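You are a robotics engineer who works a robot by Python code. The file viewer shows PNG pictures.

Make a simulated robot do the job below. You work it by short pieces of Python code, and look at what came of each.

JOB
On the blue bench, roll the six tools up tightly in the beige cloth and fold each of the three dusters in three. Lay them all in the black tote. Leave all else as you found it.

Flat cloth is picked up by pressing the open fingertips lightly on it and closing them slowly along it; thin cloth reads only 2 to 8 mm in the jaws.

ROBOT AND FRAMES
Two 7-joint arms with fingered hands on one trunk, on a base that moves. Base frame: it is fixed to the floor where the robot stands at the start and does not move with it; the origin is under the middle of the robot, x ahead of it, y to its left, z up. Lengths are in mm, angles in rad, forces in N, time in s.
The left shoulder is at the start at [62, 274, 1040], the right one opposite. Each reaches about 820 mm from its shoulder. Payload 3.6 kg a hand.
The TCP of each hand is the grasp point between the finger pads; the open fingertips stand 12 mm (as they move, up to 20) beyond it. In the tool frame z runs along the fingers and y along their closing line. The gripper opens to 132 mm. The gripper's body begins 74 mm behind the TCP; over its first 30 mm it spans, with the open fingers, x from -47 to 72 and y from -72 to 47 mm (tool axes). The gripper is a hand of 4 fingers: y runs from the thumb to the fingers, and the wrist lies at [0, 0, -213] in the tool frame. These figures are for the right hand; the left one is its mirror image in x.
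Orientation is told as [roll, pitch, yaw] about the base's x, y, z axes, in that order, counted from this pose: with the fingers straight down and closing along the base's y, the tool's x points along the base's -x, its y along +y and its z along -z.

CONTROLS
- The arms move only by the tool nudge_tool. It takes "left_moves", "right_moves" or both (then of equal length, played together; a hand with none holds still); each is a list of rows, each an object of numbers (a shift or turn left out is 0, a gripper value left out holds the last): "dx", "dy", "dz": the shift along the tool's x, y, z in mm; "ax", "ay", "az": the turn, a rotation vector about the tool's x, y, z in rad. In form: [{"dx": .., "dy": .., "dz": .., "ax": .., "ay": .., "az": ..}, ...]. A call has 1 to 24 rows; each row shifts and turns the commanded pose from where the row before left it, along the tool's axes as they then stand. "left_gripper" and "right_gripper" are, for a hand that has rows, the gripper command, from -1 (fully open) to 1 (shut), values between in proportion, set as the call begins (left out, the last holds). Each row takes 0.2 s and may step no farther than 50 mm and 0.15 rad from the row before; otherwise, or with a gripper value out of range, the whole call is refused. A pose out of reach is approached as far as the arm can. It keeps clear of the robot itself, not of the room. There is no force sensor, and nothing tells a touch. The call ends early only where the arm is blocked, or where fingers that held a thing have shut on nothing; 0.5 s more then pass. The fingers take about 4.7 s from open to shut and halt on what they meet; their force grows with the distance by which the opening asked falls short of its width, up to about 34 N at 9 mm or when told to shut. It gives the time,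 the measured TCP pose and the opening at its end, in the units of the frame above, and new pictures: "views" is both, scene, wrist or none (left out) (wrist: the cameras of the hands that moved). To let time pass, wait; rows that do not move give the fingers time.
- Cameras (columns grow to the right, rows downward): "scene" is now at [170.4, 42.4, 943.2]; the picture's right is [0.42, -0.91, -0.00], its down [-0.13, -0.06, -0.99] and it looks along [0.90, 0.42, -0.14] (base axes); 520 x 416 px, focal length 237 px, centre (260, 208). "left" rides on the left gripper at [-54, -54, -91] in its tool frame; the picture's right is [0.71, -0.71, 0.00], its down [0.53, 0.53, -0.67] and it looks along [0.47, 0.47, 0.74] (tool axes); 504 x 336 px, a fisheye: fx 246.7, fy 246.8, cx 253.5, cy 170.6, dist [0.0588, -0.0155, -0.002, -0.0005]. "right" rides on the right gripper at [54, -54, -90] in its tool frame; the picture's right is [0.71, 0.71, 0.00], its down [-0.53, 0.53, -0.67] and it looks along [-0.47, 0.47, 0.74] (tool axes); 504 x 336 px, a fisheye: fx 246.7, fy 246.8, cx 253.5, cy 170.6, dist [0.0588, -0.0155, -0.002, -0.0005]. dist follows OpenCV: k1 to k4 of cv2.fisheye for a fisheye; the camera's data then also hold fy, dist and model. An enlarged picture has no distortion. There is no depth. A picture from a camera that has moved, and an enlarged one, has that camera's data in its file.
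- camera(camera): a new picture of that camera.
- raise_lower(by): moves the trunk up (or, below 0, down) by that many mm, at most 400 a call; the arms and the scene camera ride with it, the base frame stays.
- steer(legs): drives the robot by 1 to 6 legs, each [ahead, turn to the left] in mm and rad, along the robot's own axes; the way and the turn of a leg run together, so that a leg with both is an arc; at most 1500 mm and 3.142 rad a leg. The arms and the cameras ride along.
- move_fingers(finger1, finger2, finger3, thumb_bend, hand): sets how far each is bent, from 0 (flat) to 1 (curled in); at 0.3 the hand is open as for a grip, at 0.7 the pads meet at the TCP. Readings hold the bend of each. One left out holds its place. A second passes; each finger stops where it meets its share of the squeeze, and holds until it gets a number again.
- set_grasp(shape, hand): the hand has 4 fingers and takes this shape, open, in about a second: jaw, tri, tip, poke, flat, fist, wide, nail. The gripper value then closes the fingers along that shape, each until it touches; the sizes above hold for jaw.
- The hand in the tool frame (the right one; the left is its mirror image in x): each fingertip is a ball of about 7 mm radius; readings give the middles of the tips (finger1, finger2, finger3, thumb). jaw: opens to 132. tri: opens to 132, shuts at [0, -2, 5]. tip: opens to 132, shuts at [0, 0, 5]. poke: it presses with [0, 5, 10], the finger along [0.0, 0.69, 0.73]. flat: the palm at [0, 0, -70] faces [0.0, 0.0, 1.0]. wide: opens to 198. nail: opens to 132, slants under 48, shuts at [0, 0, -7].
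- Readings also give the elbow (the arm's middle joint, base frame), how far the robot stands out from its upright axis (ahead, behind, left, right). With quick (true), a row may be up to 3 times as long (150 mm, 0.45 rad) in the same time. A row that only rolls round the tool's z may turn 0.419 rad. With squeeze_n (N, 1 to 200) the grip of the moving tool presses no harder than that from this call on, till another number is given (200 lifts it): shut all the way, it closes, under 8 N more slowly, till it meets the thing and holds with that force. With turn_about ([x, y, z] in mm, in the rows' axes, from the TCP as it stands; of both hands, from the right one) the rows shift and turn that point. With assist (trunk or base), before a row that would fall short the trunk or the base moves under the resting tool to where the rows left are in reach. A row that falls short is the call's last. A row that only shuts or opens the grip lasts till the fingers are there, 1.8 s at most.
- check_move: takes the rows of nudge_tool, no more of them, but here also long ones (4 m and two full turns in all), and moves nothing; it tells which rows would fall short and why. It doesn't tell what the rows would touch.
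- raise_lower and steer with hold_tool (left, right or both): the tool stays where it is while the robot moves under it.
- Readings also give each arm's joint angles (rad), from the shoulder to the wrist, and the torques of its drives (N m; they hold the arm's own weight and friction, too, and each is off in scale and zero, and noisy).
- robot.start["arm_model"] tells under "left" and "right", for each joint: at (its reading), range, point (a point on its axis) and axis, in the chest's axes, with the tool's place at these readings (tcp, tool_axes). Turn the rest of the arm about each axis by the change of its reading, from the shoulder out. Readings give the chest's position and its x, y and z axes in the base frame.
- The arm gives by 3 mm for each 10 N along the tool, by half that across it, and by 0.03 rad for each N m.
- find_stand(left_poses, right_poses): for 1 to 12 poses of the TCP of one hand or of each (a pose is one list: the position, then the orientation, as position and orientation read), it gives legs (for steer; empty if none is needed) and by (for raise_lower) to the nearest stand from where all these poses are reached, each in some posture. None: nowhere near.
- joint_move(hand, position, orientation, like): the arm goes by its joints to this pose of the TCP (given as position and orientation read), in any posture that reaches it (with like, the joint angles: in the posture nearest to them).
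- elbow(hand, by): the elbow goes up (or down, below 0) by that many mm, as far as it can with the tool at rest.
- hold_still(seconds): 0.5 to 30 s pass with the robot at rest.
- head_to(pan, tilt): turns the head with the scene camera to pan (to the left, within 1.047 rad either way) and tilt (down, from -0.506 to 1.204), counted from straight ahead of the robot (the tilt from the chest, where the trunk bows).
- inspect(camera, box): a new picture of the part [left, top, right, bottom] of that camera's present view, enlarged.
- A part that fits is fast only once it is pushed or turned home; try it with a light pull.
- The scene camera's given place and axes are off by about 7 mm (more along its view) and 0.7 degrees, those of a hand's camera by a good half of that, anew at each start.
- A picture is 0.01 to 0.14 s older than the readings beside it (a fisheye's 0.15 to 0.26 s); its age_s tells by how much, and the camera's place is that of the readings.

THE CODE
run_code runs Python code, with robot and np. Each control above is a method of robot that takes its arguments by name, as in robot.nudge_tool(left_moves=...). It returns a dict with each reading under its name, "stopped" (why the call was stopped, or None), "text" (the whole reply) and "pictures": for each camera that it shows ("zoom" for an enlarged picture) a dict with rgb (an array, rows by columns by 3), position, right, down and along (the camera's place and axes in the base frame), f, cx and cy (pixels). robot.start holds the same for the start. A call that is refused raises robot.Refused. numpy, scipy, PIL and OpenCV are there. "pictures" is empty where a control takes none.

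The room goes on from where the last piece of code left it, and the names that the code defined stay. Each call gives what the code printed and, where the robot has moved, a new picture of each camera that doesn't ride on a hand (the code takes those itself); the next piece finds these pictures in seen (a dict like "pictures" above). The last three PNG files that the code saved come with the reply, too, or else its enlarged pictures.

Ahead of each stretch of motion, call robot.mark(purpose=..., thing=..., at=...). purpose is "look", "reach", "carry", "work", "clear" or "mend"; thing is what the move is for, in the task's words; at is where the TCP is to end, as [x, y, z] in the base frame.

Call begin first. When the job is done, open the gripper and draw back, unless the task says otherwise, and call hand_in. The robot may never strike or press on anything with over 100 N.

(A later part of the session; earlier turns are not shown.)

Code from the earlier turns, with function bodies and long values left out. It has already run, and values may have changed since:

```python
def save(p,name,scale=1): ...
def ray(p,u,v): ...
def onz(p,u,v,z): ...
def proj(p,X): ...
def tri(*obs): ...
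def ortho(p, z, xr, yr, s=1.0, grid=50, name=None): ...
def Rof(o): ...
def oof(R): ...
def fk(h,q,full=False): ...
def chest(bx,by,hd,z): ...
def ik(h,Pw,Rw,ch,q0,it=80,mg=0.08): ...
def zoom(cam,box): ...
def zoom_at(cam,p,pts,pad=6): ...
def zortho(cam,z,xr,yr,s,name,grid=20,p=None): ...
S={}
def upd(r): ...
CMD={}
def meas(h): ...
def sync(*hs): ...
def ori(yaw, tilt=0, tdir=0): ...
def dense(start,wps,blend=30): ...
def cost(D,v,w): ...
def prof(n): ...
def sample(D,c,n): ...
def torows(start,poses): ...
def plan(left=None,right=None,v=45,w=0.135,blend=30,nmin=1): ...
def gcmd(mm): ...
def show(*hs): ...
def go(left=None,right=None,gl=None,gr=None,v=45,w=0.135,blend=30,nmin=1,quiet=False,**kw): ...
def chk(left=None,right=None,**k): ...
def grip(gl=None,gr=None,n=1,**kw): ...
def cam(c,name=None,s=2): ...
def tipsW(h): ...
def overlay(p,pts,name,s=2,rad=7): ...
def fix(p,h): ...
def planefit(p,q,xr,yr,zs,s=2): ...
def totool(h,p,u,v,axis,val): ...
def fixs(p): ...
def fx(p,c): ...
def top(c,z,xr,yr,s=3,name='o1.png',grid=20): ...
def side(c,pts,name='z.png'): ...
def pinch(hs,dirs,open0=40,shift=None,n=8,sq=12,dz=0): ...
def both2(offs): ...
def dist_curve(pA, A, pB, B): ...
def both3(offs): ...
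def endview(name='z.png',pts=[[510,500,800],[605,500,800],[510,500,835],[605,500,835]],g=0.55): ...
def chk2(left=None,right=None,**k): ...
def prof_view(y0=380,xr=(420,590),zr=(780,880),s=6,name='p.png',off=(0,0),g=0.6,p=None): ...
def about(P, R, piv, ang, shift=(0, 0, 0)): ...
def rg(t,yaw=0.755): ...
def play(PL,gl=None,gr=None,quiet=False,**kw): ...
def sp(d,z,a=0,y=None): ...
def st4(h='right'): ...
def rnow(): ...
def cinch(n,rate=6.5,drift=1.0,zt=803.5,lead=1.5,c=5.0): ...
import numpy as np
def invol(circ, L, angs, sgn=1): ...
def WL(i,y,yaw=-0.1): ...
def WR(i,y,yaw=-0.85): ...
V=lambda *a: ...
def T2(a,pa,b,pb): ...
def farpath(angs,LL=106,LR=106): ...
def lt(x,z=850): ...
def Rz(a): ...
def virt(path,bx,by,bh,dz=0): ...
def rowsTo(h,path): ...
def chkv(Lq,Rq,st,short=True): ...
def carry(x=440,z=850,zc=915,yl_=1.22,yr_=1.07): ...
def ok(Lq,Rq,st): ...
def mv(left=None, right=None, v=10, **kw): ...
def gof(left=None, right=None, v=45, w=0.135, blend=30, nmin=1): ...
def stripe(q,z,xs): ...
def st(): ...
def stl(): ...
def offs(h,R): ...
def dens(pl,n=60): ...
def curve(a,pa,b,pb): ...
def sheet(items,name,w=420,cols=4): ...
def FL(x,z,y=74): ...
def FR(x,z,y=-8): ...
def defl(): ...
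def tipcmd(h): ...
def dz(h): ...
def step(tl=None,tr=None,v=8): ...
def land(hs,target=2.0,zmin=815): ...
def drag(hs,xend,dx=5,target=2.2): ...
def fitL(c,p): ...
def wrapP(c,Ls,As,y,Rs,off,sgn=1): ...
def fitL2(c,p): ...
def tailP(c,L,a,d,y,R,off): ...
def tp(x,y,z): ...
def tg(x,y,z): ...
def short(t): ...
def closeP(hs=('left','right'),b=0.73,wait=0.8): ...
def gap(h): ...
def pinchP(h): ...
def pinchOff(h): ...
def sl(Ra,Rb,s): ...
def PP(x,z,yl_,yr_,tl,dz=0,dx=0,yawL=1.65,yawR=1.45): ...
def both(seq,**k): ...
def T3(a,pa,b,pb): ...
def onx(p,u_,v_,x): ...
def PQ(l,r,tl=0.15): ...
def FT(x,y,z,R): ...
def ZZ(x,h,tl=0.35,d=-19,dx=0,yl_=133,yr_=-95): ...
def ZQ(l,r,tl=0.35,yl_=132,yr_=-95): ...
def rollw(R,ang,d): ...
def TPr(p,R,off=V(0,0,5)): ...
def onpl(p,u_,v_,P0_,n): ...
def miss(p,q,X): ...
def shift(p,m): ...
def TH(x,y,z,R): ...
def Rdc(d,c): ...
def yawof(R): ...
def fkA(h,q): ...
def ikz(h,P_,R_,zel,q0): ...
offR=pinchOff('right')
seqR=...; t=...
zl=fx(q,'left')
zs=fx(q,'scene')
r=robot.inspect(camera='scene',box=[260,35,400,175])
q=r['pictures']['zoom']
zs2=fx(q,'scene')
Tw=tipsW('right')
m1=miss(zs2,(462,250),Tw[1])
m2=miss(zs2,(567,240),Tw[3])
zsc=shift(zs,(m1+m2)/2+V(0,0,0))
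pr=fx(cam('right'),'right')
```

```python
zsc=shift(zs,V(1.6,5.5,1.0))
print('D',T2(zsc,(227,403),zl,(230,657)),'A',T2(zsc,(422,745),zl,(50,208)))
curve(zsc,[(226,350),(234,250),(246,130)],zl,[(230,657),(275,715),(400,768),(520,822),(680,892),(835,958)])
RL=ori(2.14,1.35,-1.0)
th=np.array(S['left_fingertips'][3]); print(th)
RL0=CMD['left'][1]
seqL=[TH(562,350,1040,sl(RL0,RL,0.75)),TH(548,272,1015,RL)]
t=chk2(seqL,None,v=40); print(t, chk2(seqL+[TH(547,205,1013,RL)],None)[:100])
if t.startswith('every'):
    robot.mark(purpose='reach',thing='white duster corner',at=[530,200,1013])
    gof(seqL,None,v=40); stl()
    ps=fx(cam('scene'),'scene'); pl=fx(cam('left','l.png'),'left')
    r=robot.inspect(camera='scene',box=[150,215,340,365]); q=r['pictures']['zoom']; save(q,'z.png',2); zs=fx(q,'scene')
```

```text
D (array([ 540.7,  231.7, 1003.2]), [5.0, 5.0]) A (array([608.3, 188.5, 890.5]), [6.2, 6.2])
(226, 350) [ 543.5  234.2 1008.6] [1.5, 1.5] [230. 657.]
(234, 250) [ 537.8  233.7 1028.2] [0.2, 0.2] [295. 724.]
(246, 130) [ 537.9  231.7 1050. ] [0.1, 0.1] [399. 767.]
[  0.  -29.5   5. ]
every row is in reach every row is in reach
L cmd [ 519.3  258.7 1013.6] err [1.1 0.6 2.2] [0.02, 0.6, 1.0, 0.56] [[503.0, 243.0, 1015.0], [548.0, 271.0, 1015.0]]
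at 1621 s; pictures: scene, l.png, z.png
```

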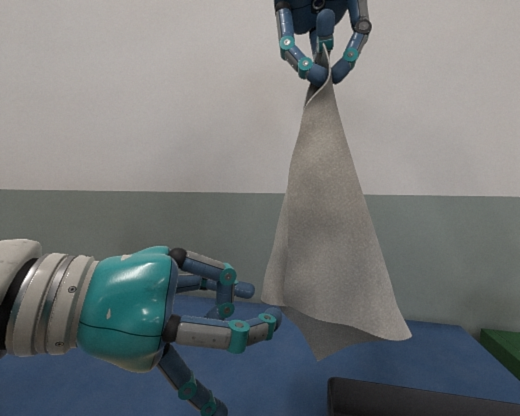

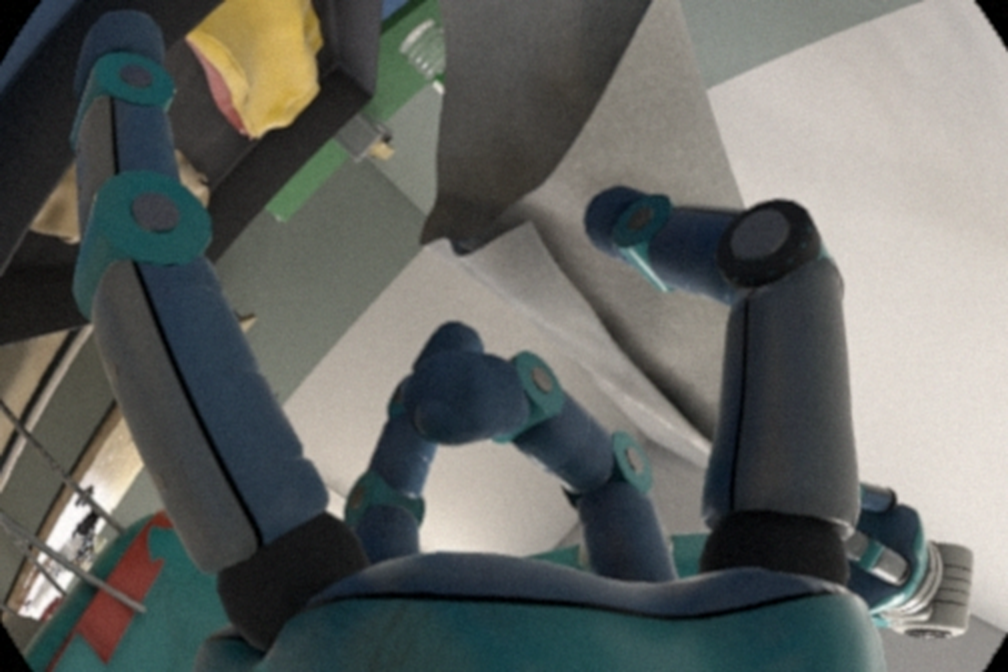

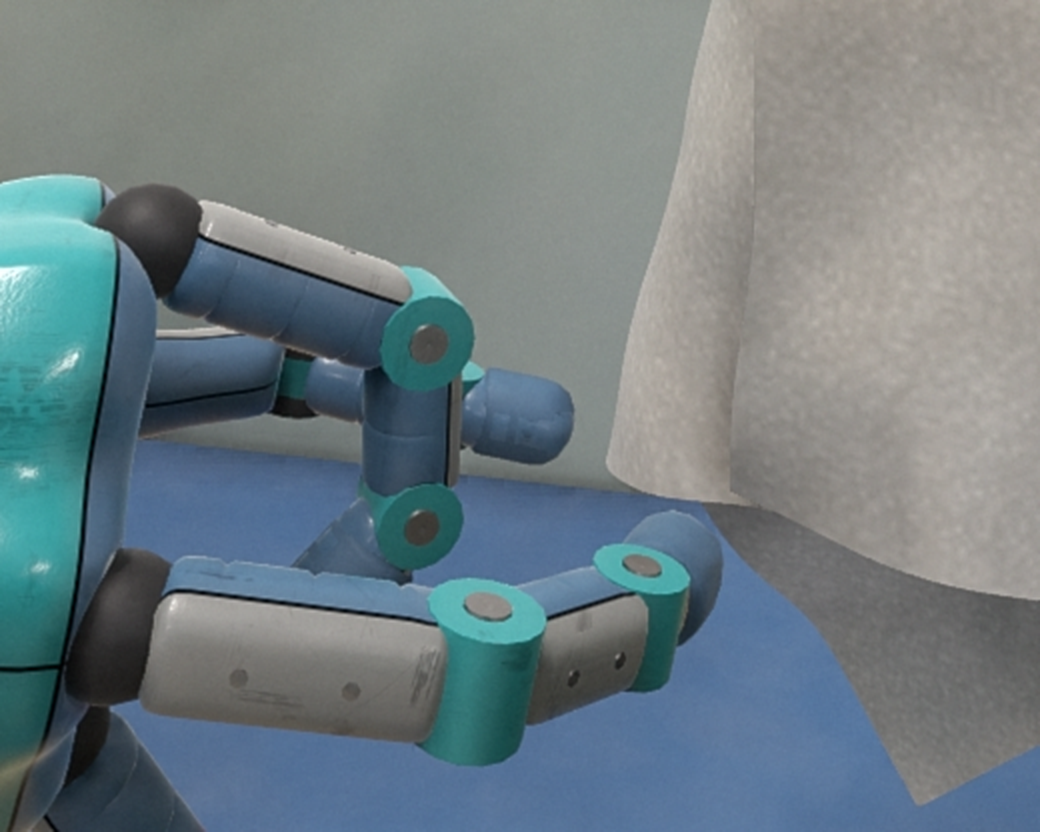

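```python
r=robot.inspect(camera='left',box=[205,70,355,220]); q=r['pictures']['zoom']; save(q,'zl.png',2); zl=fx(q,'left')
Tw=tipsW('left')
m1=miss(zs,(680,562),Tw[1]); m2=miss(zs,(535,418),Tw[3]); print(m1.round(1),m2.round(1),miss(pl,(614,221),Tw[3]).round(1))
zsc=shift(zs,(m1+m2)/2)
print('D',T3(zsc,(730,490),pl,(531,222)))
```

```text
[4.7 6.5 9.1] [3.5 2.1 8.4] [-0.3  0.3  1.3]
D (array([ 543.4,  234.6, 1006.1]), [0.2, 0.2])
at 1621 s; pictures: zl.png
```

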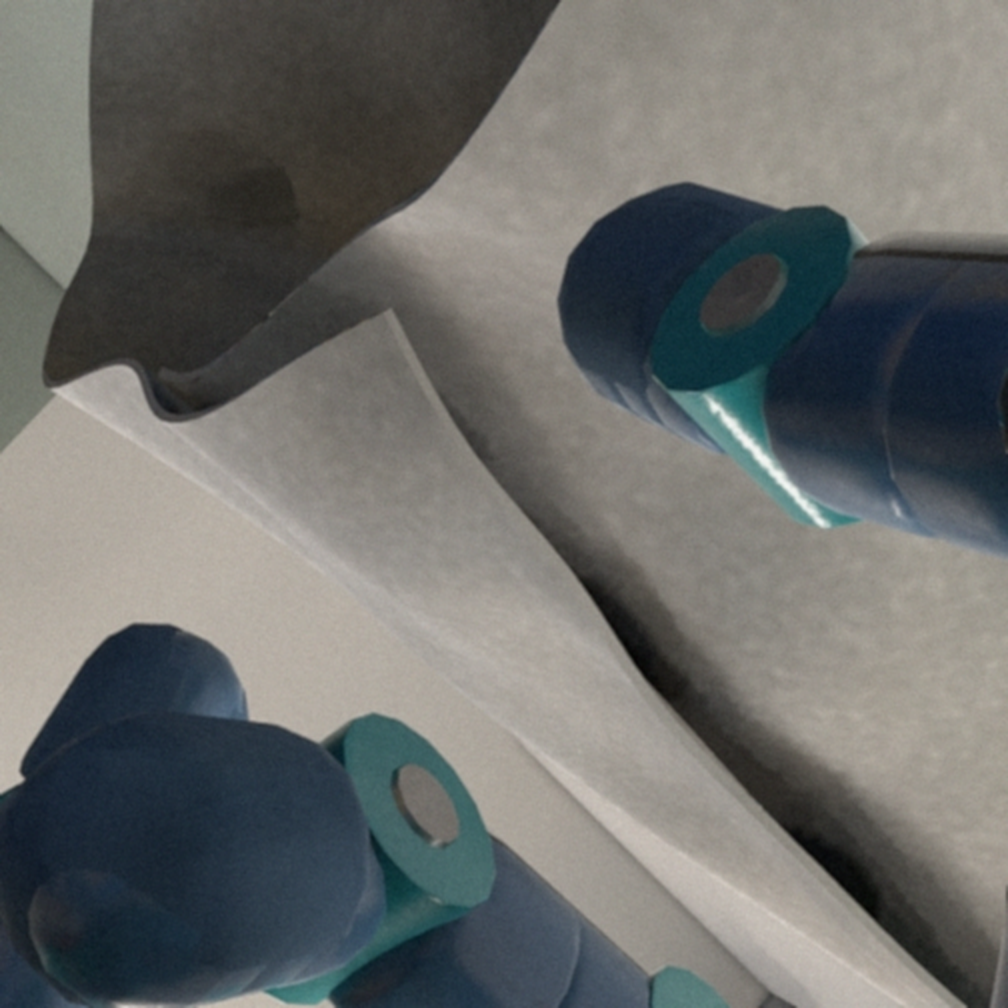

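```python
print('CD'); curve(zsc,[(731,440),(737,370),(748,270),(754,170)],zl,[(390,308),(430,380),(475,455),(565,560),(640,680),(800,850),(950,1000)])
print('DA'); curve(zsc,[(760,507),(800,527),(850,555),(900,578),(960,592)],zl,[(390,308),(320,345),(260,382),(210,412),(175,420),(152,400),(135,362)])
print('lobe'); curve(zsc,[(612,470),(640,488),(690,499),(735,503),(758,505)],zl,[(560,0),(500,90),(450,165),(415,200),(360,235),(310,275),(270,315)])
o_,d_=ray(zl,271/2,315/2); print('B ray',[ (o_+d_*s_).round() for s_ in (120,140,160,180)])
```

```text
CD
(731, 440) [ 541.3  234.3 1016.6] [0.2, 0.2] [446. 407.]
(737, 370) [ 539.9  233.3 1031.1] [0.0, 0.0] [534. 524.]
(748, 270) [ 537.4  231.4 1051.1] [0.0, 0.0] [636. 673.]
(754, 170) [ 537.3  230.7 1069.9] [0.2, 0.2] [743. 790.]
DA
(760, 507) [ 539.5  228.8 1005.1] [0.0, 0.0] [337. 336.]
(800, 527) [ 534.5  221.4 1004.4] [0.0, 0.0] [278. 371.]
(850, 555) [ 528.3  212.6 1003.5] [0.0, 0.0] [213. 410.]
(900, 578) [ 525.6  204.2 1001.5] [0.0, 0.0] [169. 415.]
(960, 592) [527.1 193.8 999.1] [0.0, 0.0] [148. 391.]
lobe
(612, 470) [563.  259.8 996.5] [1.5, 1.5] [560.   0.]
(640, 488) [558.7 253.7 996.9] [0.0, 0.0] [514.  69.]
(690, 499) [550.4 242.8 999.8] [0.0, 0.0] [423. 192.]
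(735, 503) [ 549.3  233.9 1000.2] [0.0, 0.0] [388. 217.]
(758, 505) [ 549.1  229.5 1000.4] [0.1, 0.1] [374. 226.]
B ray [array([531., 256., 996.]), array([535., 236., 998.]), array([ 539.,  217., 1001.]), array([ 543.,  198., 1003.])]
at 1621 s; pictures: none, as the robot has not moved
```

```python
RL2=ori(1.94,1.4,-1.2)
seqL=[TH(552,250,1024,sl(RL,RL2,0.6)),TH(550,233,1026,RL2),TH(542,220,1026,RL2)]
t=chk2(seqL,None,v=14,blend=8); print(t)
if t.startswith('every'):
    robot.mark(purpose='reach',thing='white duster corner',at=[515,212,1026])
    gof(seqL,None,v=14,blend=8); stl()
    pl=fx(cam('left','l.png'),'left')
    r=robot.inspect(camera='scene',box=[215,235,365,355]); q=r['pictures']['zoom']; save(q,'z.png',2); zs=fx(q,'scene')
```

```text
every row is in reach
L cmd [ 511.5  212.4 1024.4] err [1.5 0.5 2.7] [0.02, 0.6, 1.0, 0.56] [[493.0, 200.0, 1026.0], [542.0, 219.0, 1026.0]]
at 1623 s; pictures: scene, l.png, z.png
```

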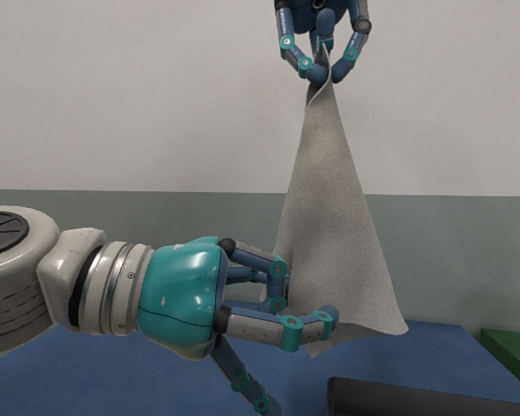

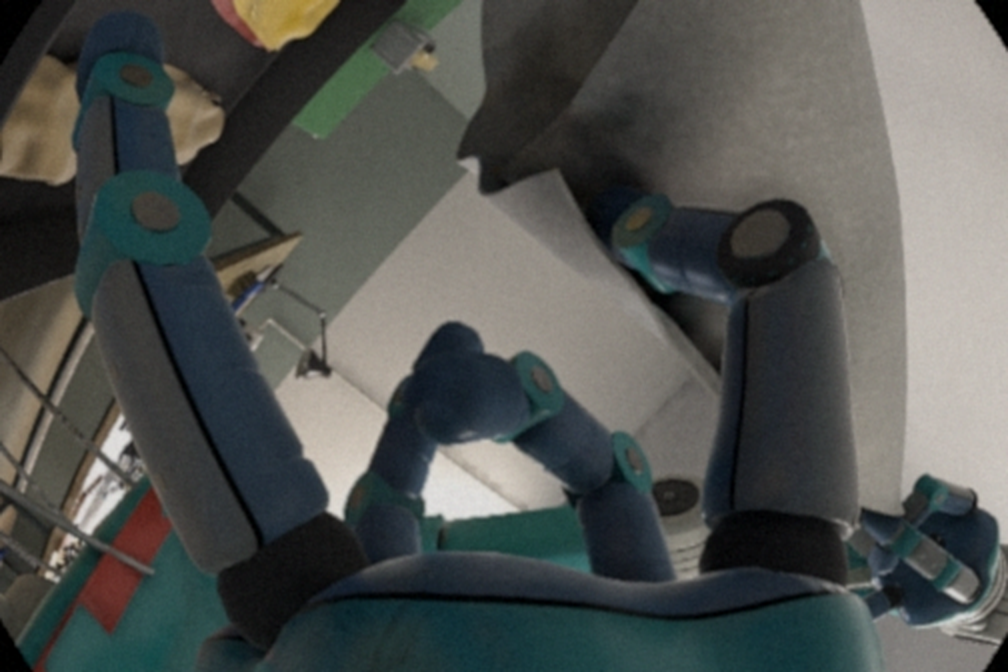

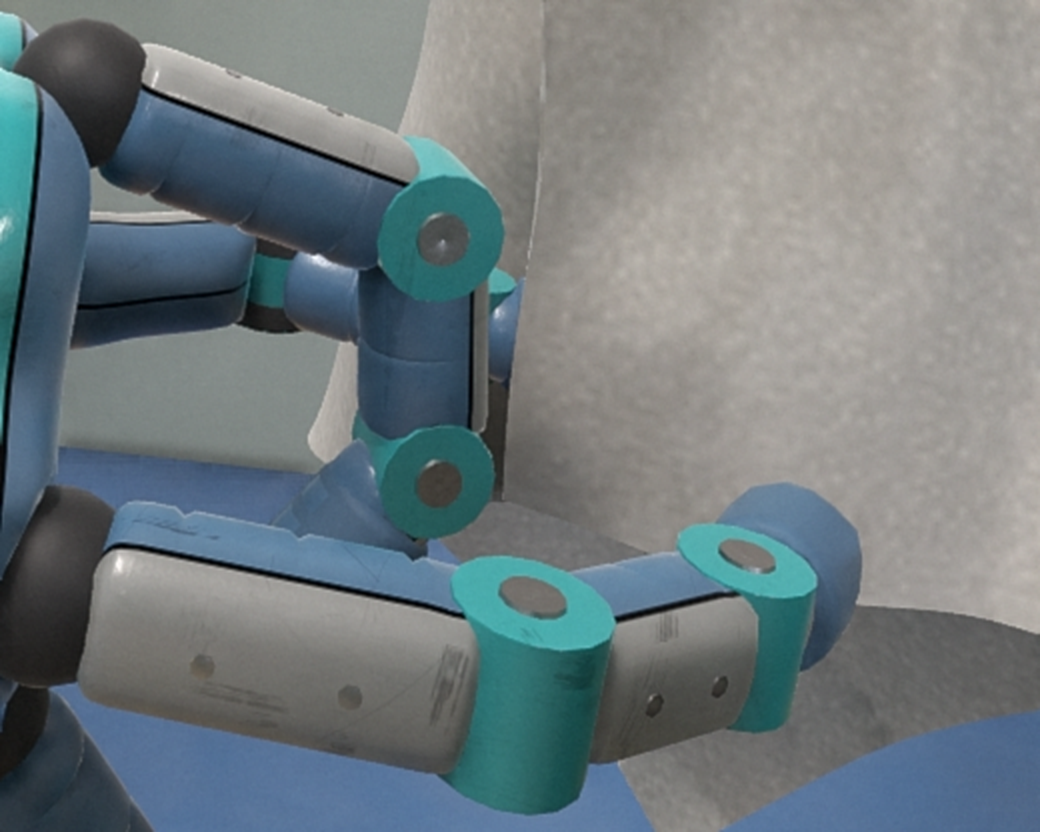

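```python
r=robot.inspect(camera='left',box=[220,50,360,190]); q=r['pictures']['zoom']; save(q,'zl.png',2); zl=fx(q,'left')
Tw=tipsW('left'); m1=miss(zs,(797,565),Tw[1]); print(m1.round(1))
zsc=shift(zs,V(4,4.3,8.7))
print('D',T3(zsc,(503,500),pl,(558,169)), Tw[[1,3]].round(1))
```

```text
[6.7 8.8 9.6]
D (array([ 538.7,  230.2, 1005. ]), [0.7, 0.7]) [[ 492.9  199.8 1026.2]
 [ 542.2  219.2 1026.4]]
at 1623 s; pictures: zl.png
```

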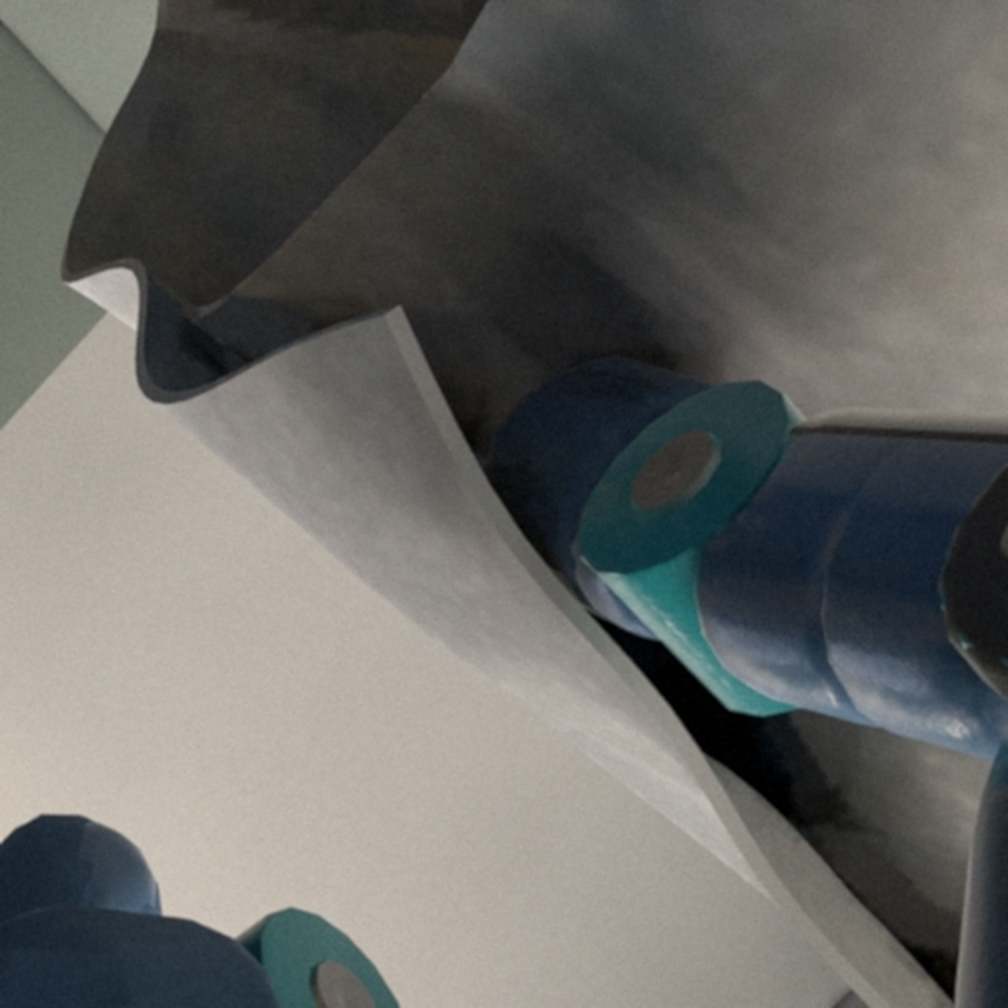

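```python
P_,R_=CMD['left']
gof([(P_+V(0,-6,0),R_)],None,v=14)
closeP(('left',),0.74,0.8); print(gap('left'),S['left_bend'])
pl=fx(cam('left','l.png'),'left')
r=robot.inspect(camera='scene',box=[215,235,365,355]); q=r['pictures']['zoom']; save(q,'z.png',2); zs=fx(q,'scene')
r=robot.inspect(camera='left',box=[180,70,330,220]); q=r['pictures']['zoom']; save(q,'zl.png',2); zl=fx(q,'left')
```

```text
12.1 [0.02, 0.7, 1.0, 0.71]
at 1626 s; pictures: scene, l.png, z.png, zl.png
```

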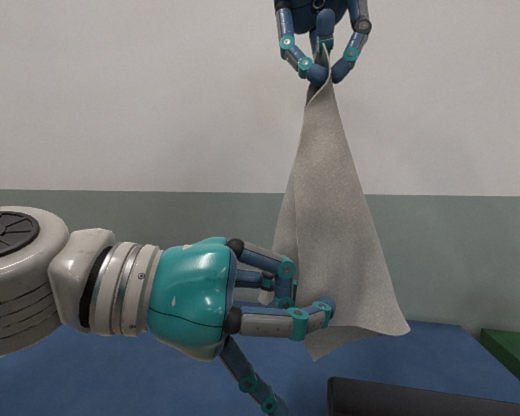

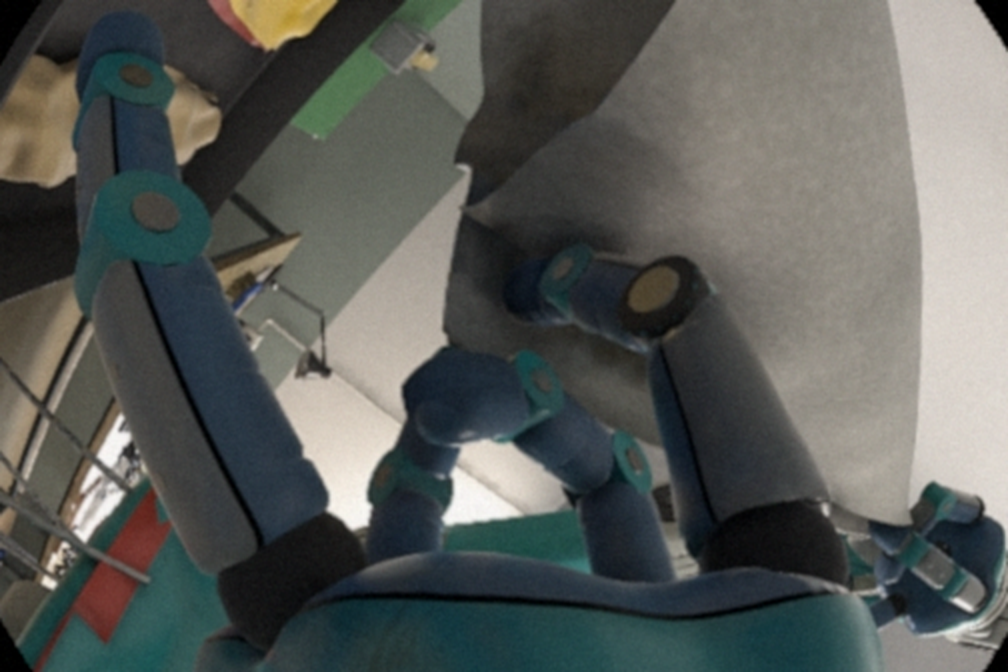

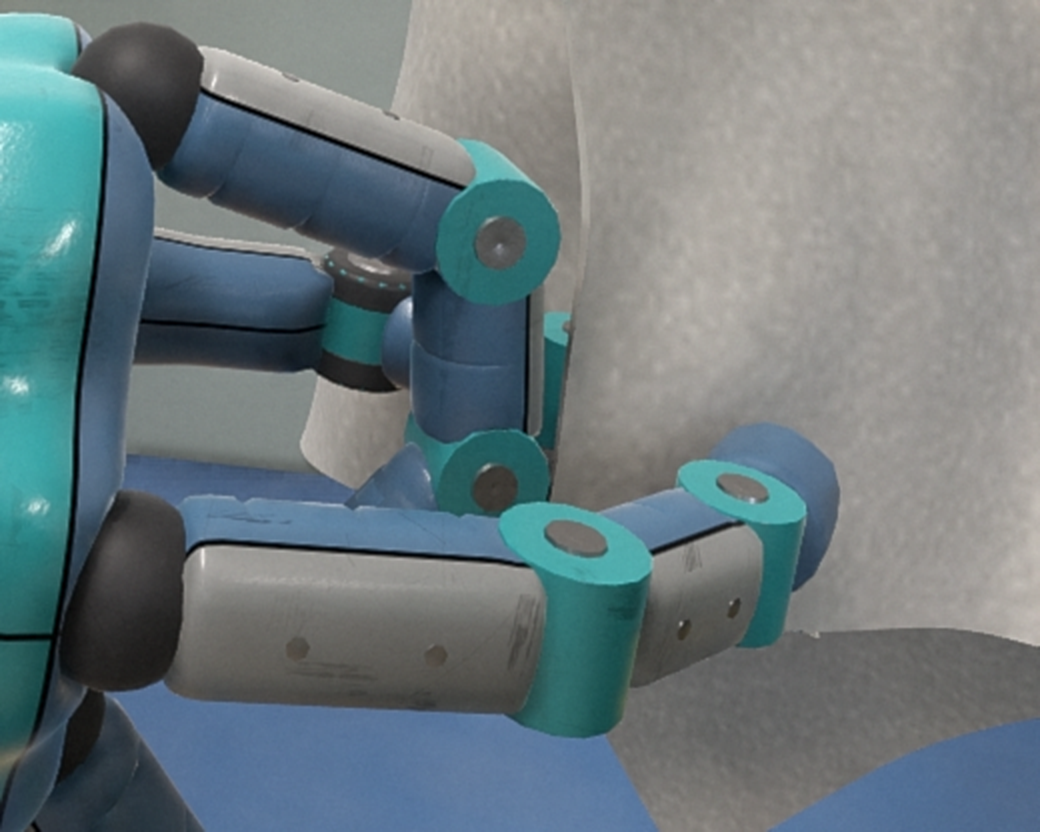

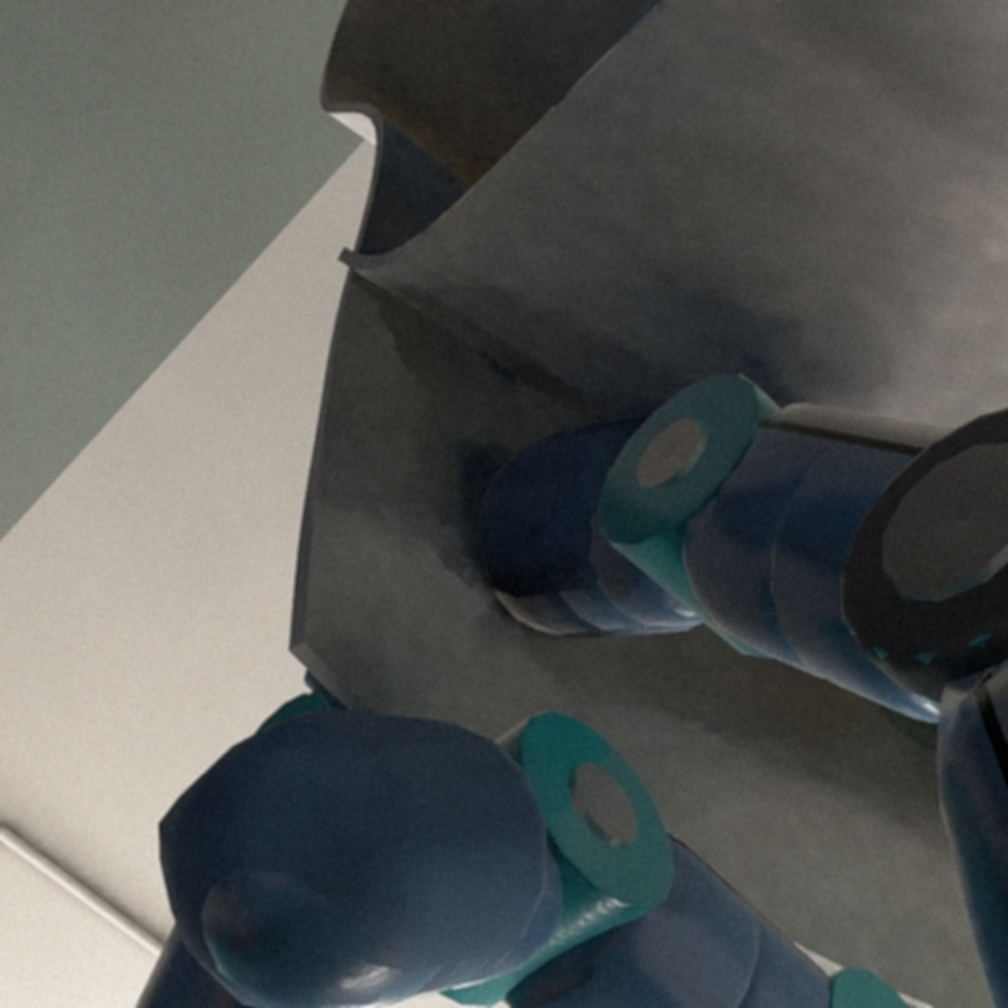

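```python
offL=pinchOff('left'); offR=pinchOff('right'); print(offL,offR)
P_,R_=meas('left')
for nm,px in [('tip',(292,650)),('DA',(345,300)),('DC',(800,945))]:
    X=onpl(zl,px[0]/2,px[1]/2,P_+R_@offL,R_[:,1]); print(nm,(R_.T@(X-P_)).round(1))
RL0=CMD['left'][1]; RL3=ori(1.55,0.35,0); RR0=CMD['right'][1]; RR3=ori(-1.57,1.25,1.57)
Lp=[V(520,218,1062),V(545,177,1112),V(570,128,1140)]; Rp=[V(562,92,1207),V(567,-10,1174),V(570,-72,1140)]
seqL=[];seqR=[]
for i,s_ in enumerate((0.35,0.72,1.0)):
    Ra=sl(RL0,RL3,s_); Rb=sl(RR0,RR3,s_)
    seqL.append((Lp[i]-Ra@offL,Ra)); seqR.append((Rp[i]-Rb@offR,Rb)); print(yawof(Ra),yawof(Rb))
PL_=plan(seqL,seqR,30,0.11,50,1)
print([int(np.linalg.norm(a[0]+a[1]@offL-b[0]-b[1]@offR)) for a,b in zip(PL_['left'],PL_['right'])])
t=chk2(seqL,seqR,v=30,w=0.11,blend=50); print(t)
ext=[(V(590,-72,1055),RR3),(V(500,-72,975),RR3),(V(590,-72,895),ori(-1.57,1.0,1.57)),(V(530,-72,862),ori(-0.3,0.25,0))]
print(chk2(None,seqR+ext))
```

```text
[-0.25  2.7   2.85] [-0.35  0.3   3.7 ]
tip [-20.3   2.7 -21.4]
DA [-20.3   2.7  22.9]
DC [ 32.1   2.7 -14.8]
(1.78, 0.95, -1.14) (-0.48, 0.55, 2.44)
(1.64, 0.51, -0.82) (-1.05, 0.97, 1.91)
(1.55, 0.35, -0.0) (-1.57, 1.25, 1.57)
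[201, 195, 191, 189, 188, 188, 189, 190, 190, 190, 191, 191, 192, 193, 194, 196, 197, 198, 199]
every row is in reach
every row is in reach
at 1626 s; pictures: scene
```

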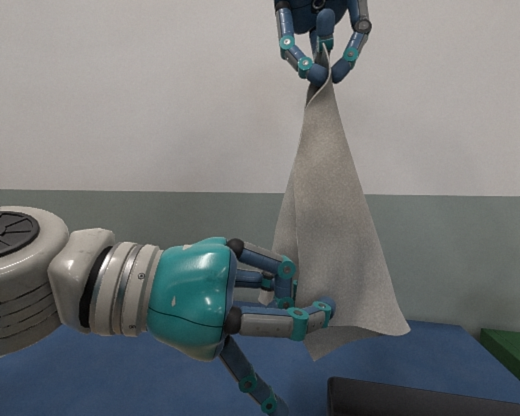

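```python
robot.mark(purpose='carry',thing='white duster',at=[570,128,1140])
gof(seqL,seqR,v=30,w=0.11,blend=50)
r=robot.head_to(pan=-0.5,tilt=0.25); upd(r)
st(); stl(); print(gap('left'),gap('right'),S['right_elbow'],S['right_joint angles'])
ps=fx(cam('scene','s.png'),'scene'); pl=fx(cam('left','l.png'),'left'); pr=fx(cam('right','r.png'),'right')
```

```text
cmd [ 569.7  -75.4 1141.5] err [2.5 1.5 1.2] [0.01, 0.71, 1.0, 0.73] [[578.0, -71.0, 1141.0], [567.0, -70.0, 1141.0]]
L cmd [ 571.6  127.7 1143.6] err [2.2 0.8 2.2] [0.02, 0.7, 1.0, 0.71] [[568.0, 129.0, 1139.0], [578.0, 129.0, 1145.0]]
11.8 11.0 [296.0, -363.0, 1180.9] [0.799, 1.4, -0.632, 1.651, 2.719, -1.22, 0.243]
at 1634 s; pictures: scene, s.png, l.png, r.png
```

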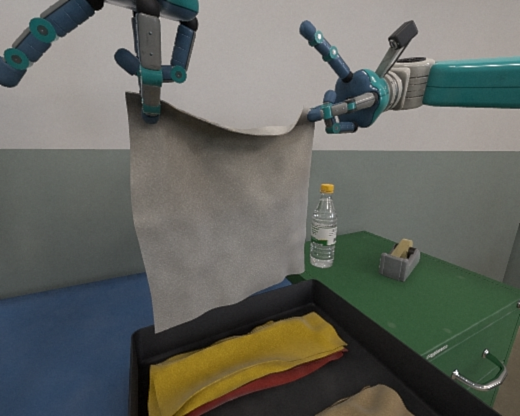

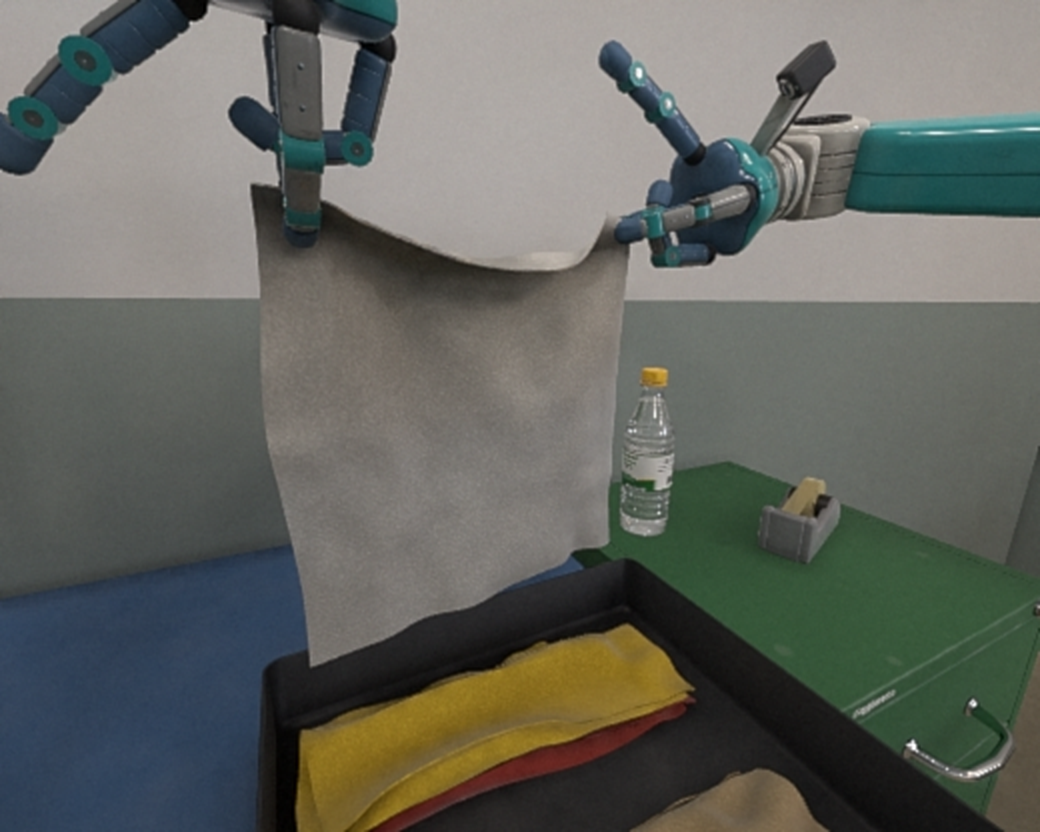

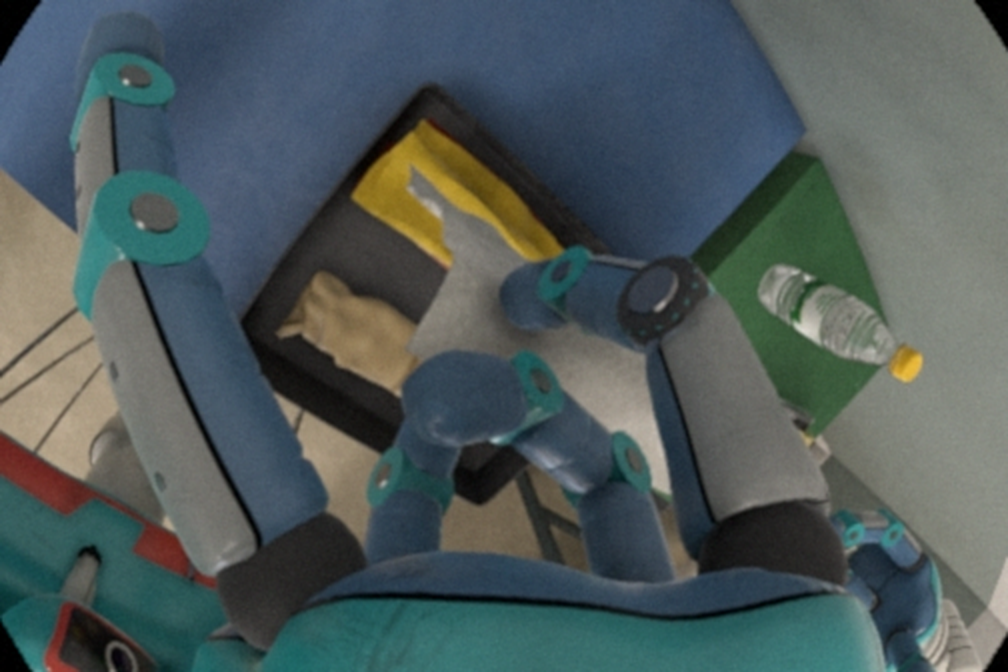

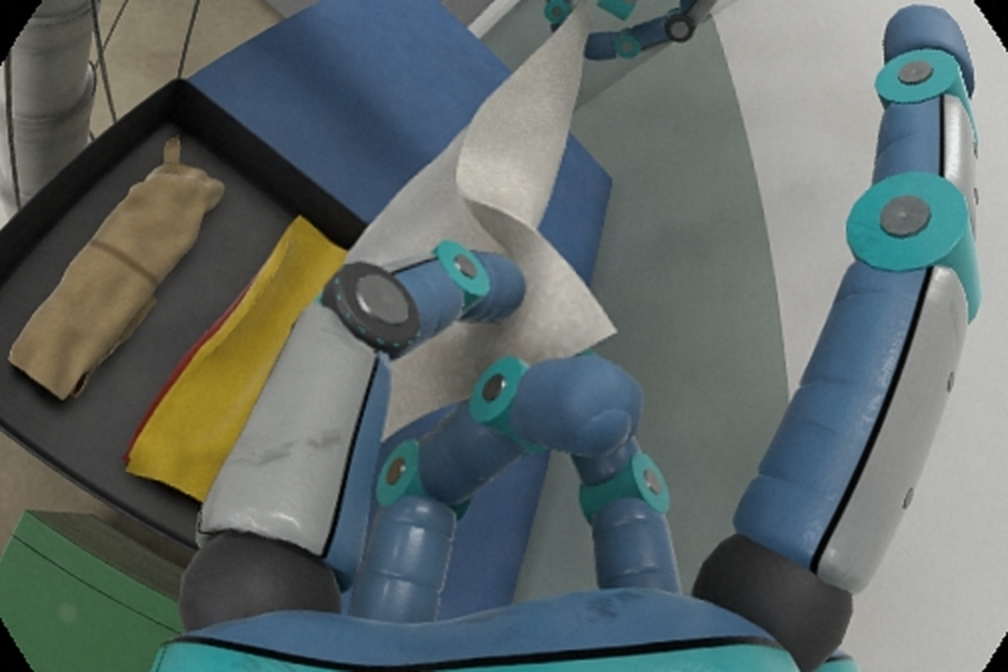

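```python
r=robot.inspect(camera='scene',box=[120,250,370,416]); q=r['pictures']['zoom']; save(q,'z.png',2); zs=fx(q,'scene')
r=robot.inspect(camera='left',box=[160,30,300,170]); q=r['pictures']['zoom']; save(q,'zl.png',2); zl=fx(q,'left')
r=robot.inspect(camera='right',box=[40,90,220,270]); q=r['pictures']['zoom']; save(q,'zr.png',2); zr=fx(q,'right')
TL=tipsW('left'); TR=tipsW('right')
print(miss(ps,(301,229),TL[1]).round(1),miss(ps,(629,229),TR[3]).round(1),miss(ps,(613,56),TR[0]).round(1),miss(ps,(15,145),TL[0]).round(1))
print('A',T3(ps,(311,667),pl,(411,166)))
print('B',[onx(ps,609/2,544/2,x).round().tolist() for x in (560,572,585)])
```

```text
[-0.3 -2.3  0.5] [ 5.1  4.4 -8.7] [  8.2   3.4 -10.6] [ 2.4 -4.5 -5.7]
A (array([568.7, 146.3, 885.8]), [5.7, 5.7])
B [[560.0, -70.0, 914.0], [572.0, -80.0, 905.0], [585.0, -91.0, 896.0]]
at 1634 s; pictures: z.png, zl.png, zr.png
```

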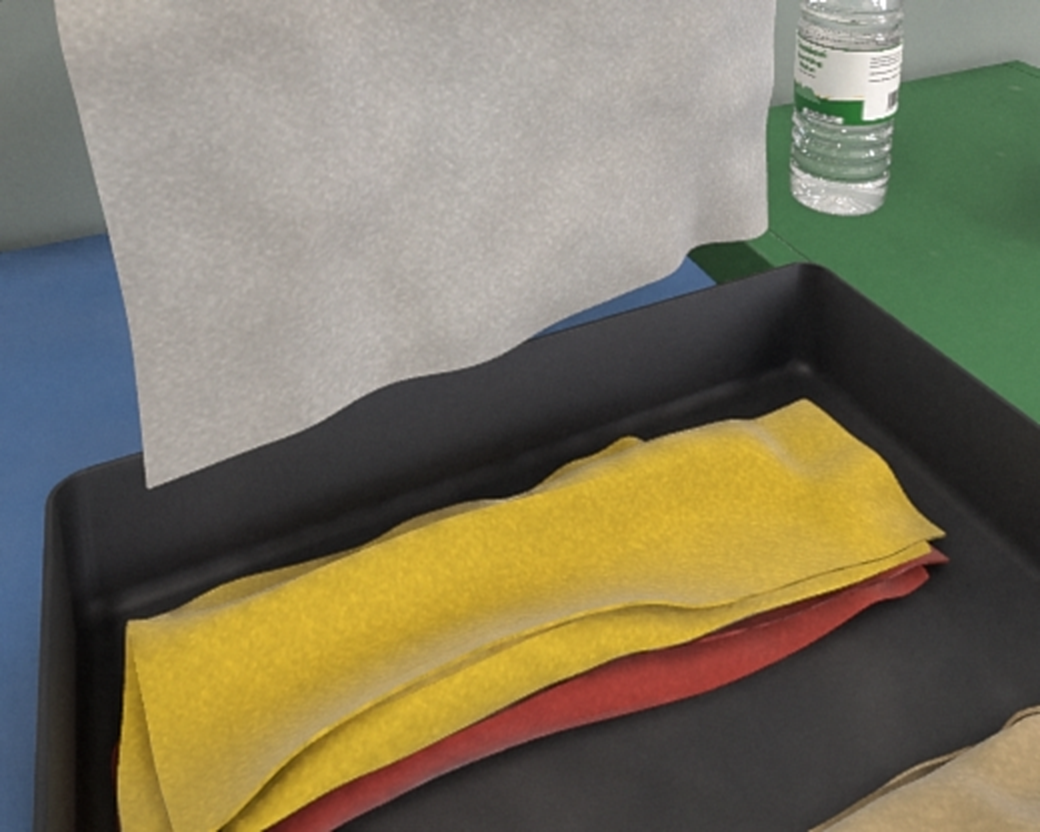

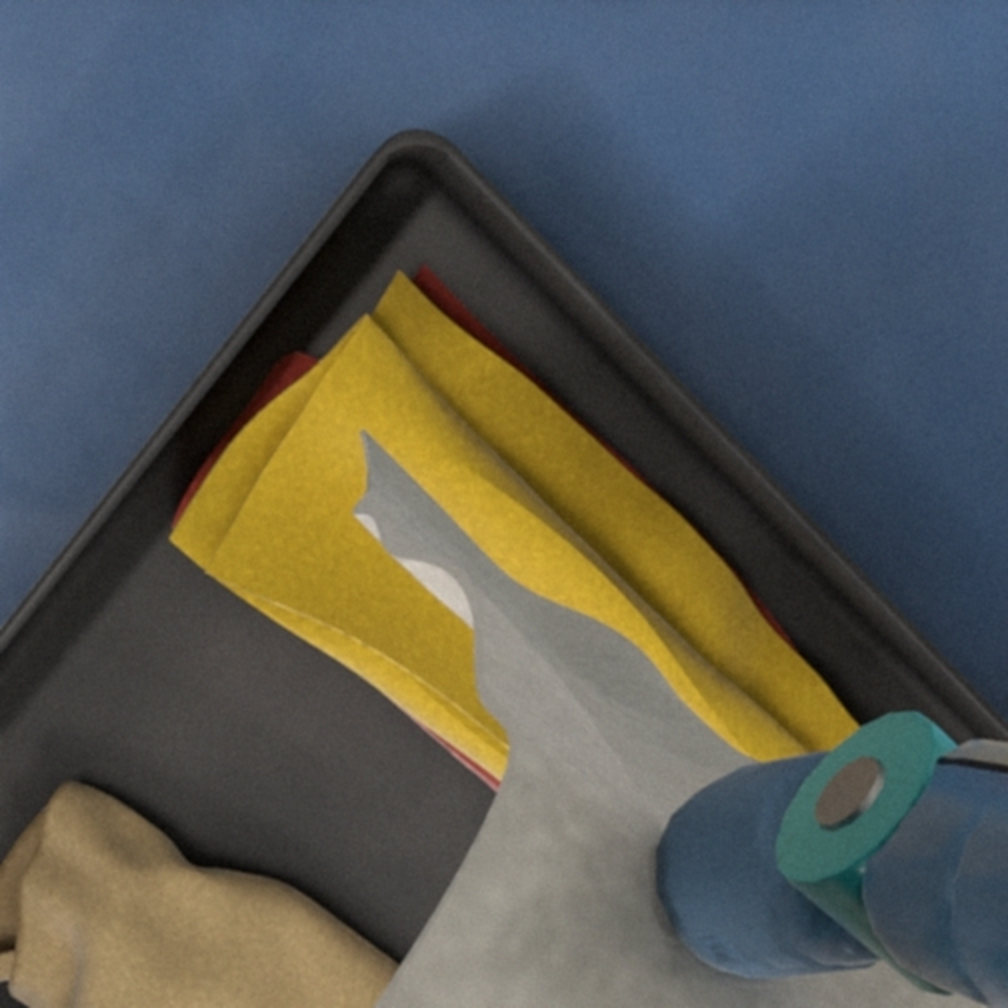

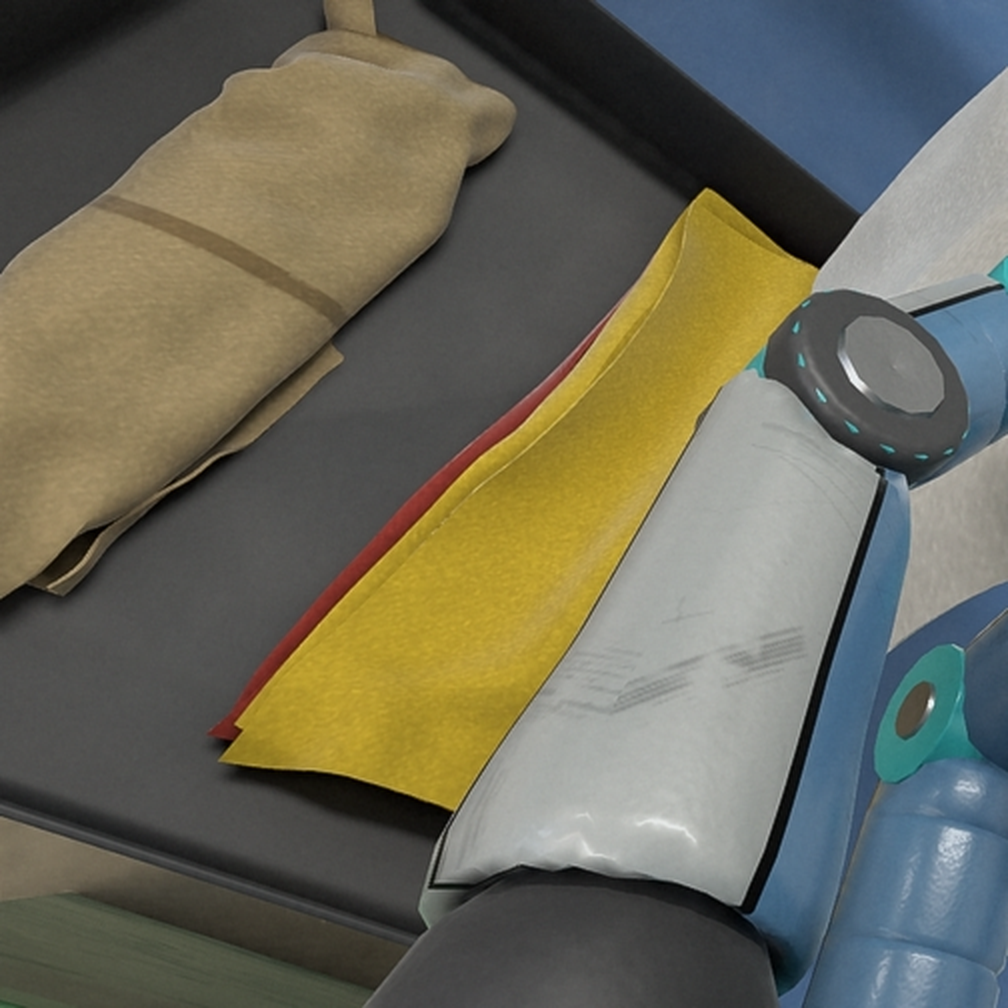

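```python
for nm,a,pa,b,pb in [('A',zs,(149,489),zl,(361,430)),('Y far-left',zs,(128,621),zl,(366,314)),('Y near-left',zr,(706,188),zl,(171,538)),('Y near-right top',zs,(946,537),zr,(219,761)),('Y fold1 right',zs,(926,543),zr,(236,724)),('R near-right',zs,(948,562),zr,(209,736)),('tote corner',zs,(52,487),zl,(410,132))]:
    print(nm,T2(a,pa,b,pb), T2(shift(a,V(2,5,5)),pa,b,pb) if a is zs else '')
print('top hem of yellow'); curve(zs,[(290,752),(400,690),(500,640),(600,607),(700,608),(800,583)],zr,[(688,215),(670,280),(640,330),(590,385),(520,450),(470,490),(400,560),(300,665),(219,761)])
print('far fold'); curve(zs,[(200,607),(300,577),(400,535),(500,500)],zl,[(366,314),(420,375),(500,460),(600,560),(700,665),(800,745)])
print('white bottom'); curve(zs,[(230,457),(310,425),(380,388),(470,365)],zl,[(361,430),(440,500),(510,575),(570,608),(630,640),(680,695),(740,750)])
```

```text
A (array([569.7, 147. , 884.6]), [4.6, 4.6]) (array([569.9, 149.9, 891.4]), [6.8, 6.8])
Y far-left (array([588.8, 156.6, 823.2]), [5.7, 5.7]) (array([588.6, 159.4, 830.7]), [7.9, 7.9])
Y near-left (array([518.2, 154.9, 819.3]), [4.4, 4.4]) 
Y near-right top (array([ 506.4, -120.3,  795.7]), [1.0, 1.0]) (array([ 508.3, -119.1,  798. ]), [1.3, 1.3])
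Y fold1 right (array([ 504.9, -109. ,  799.1]), [0.1, 0.1]) (array([ 506.8, -107.7,  801.3]), [2.4, 2.4])
R near-right (array([ 499.9, -114.6,  792.4]), [1.1, 1.1]) (array([ 501.9, -113.3,  794.6]), [1.3, 1.3])
tote corner (array([624.5, 174.1, 853.8]), [5.9, 5.9]) (array([623.6, 176.6, 861.4]), [8.1, 8.1])
top hem of yellow
(290, 752) [527.2 124.3 815. ] [0.4, 0.4] [681. 242.]
(400, 690) [533.6  89.5 810.9] [0.3, 0.3] [652. 309.]
(500, 640) [531.8  56.7 815. ] [0.2, 0.2] [613. 360.]
(600, 607) [526.8  22.2 815.3] [0.2, 0.2] [554. 418.]
(700, 608) [518.4 -13.4 804.5] [0.0, 0.0] [470. 490.]
(800, 583) [512.9 -54.2 799.9] [0.3, 0.3] [379. 582.]
far fold
(200, 607) [588.2 141.2 817.3] [0.4, 0.4] [392. 343.]
(300, 577) [584.9 109.  816.8] [0.5, 0.5] [481. 440.]
(400, 535) [582.4  73.4 820.3] [0.1, 0.1] [579. 539.]
(500, 500) [579.4  35.8 821.3] [0.3, 0.3] [671. 634.]
white bottom
(230, 457) [569.8 128.2 885.6] [0.3, 0.3] [413. 476.]
(310, 425) [567.8 104.  889.2] [0.3, 0.3] [493. 557.]
(380, 388) [571.1  80.2 891.9] [0.3, 0.3] [583. 615.]
(470, 365) [571.6  49.  889. ] [0.4, 0.4] [675. 690.]
at 1634 s; pictures: none, as the robot has not moved
```

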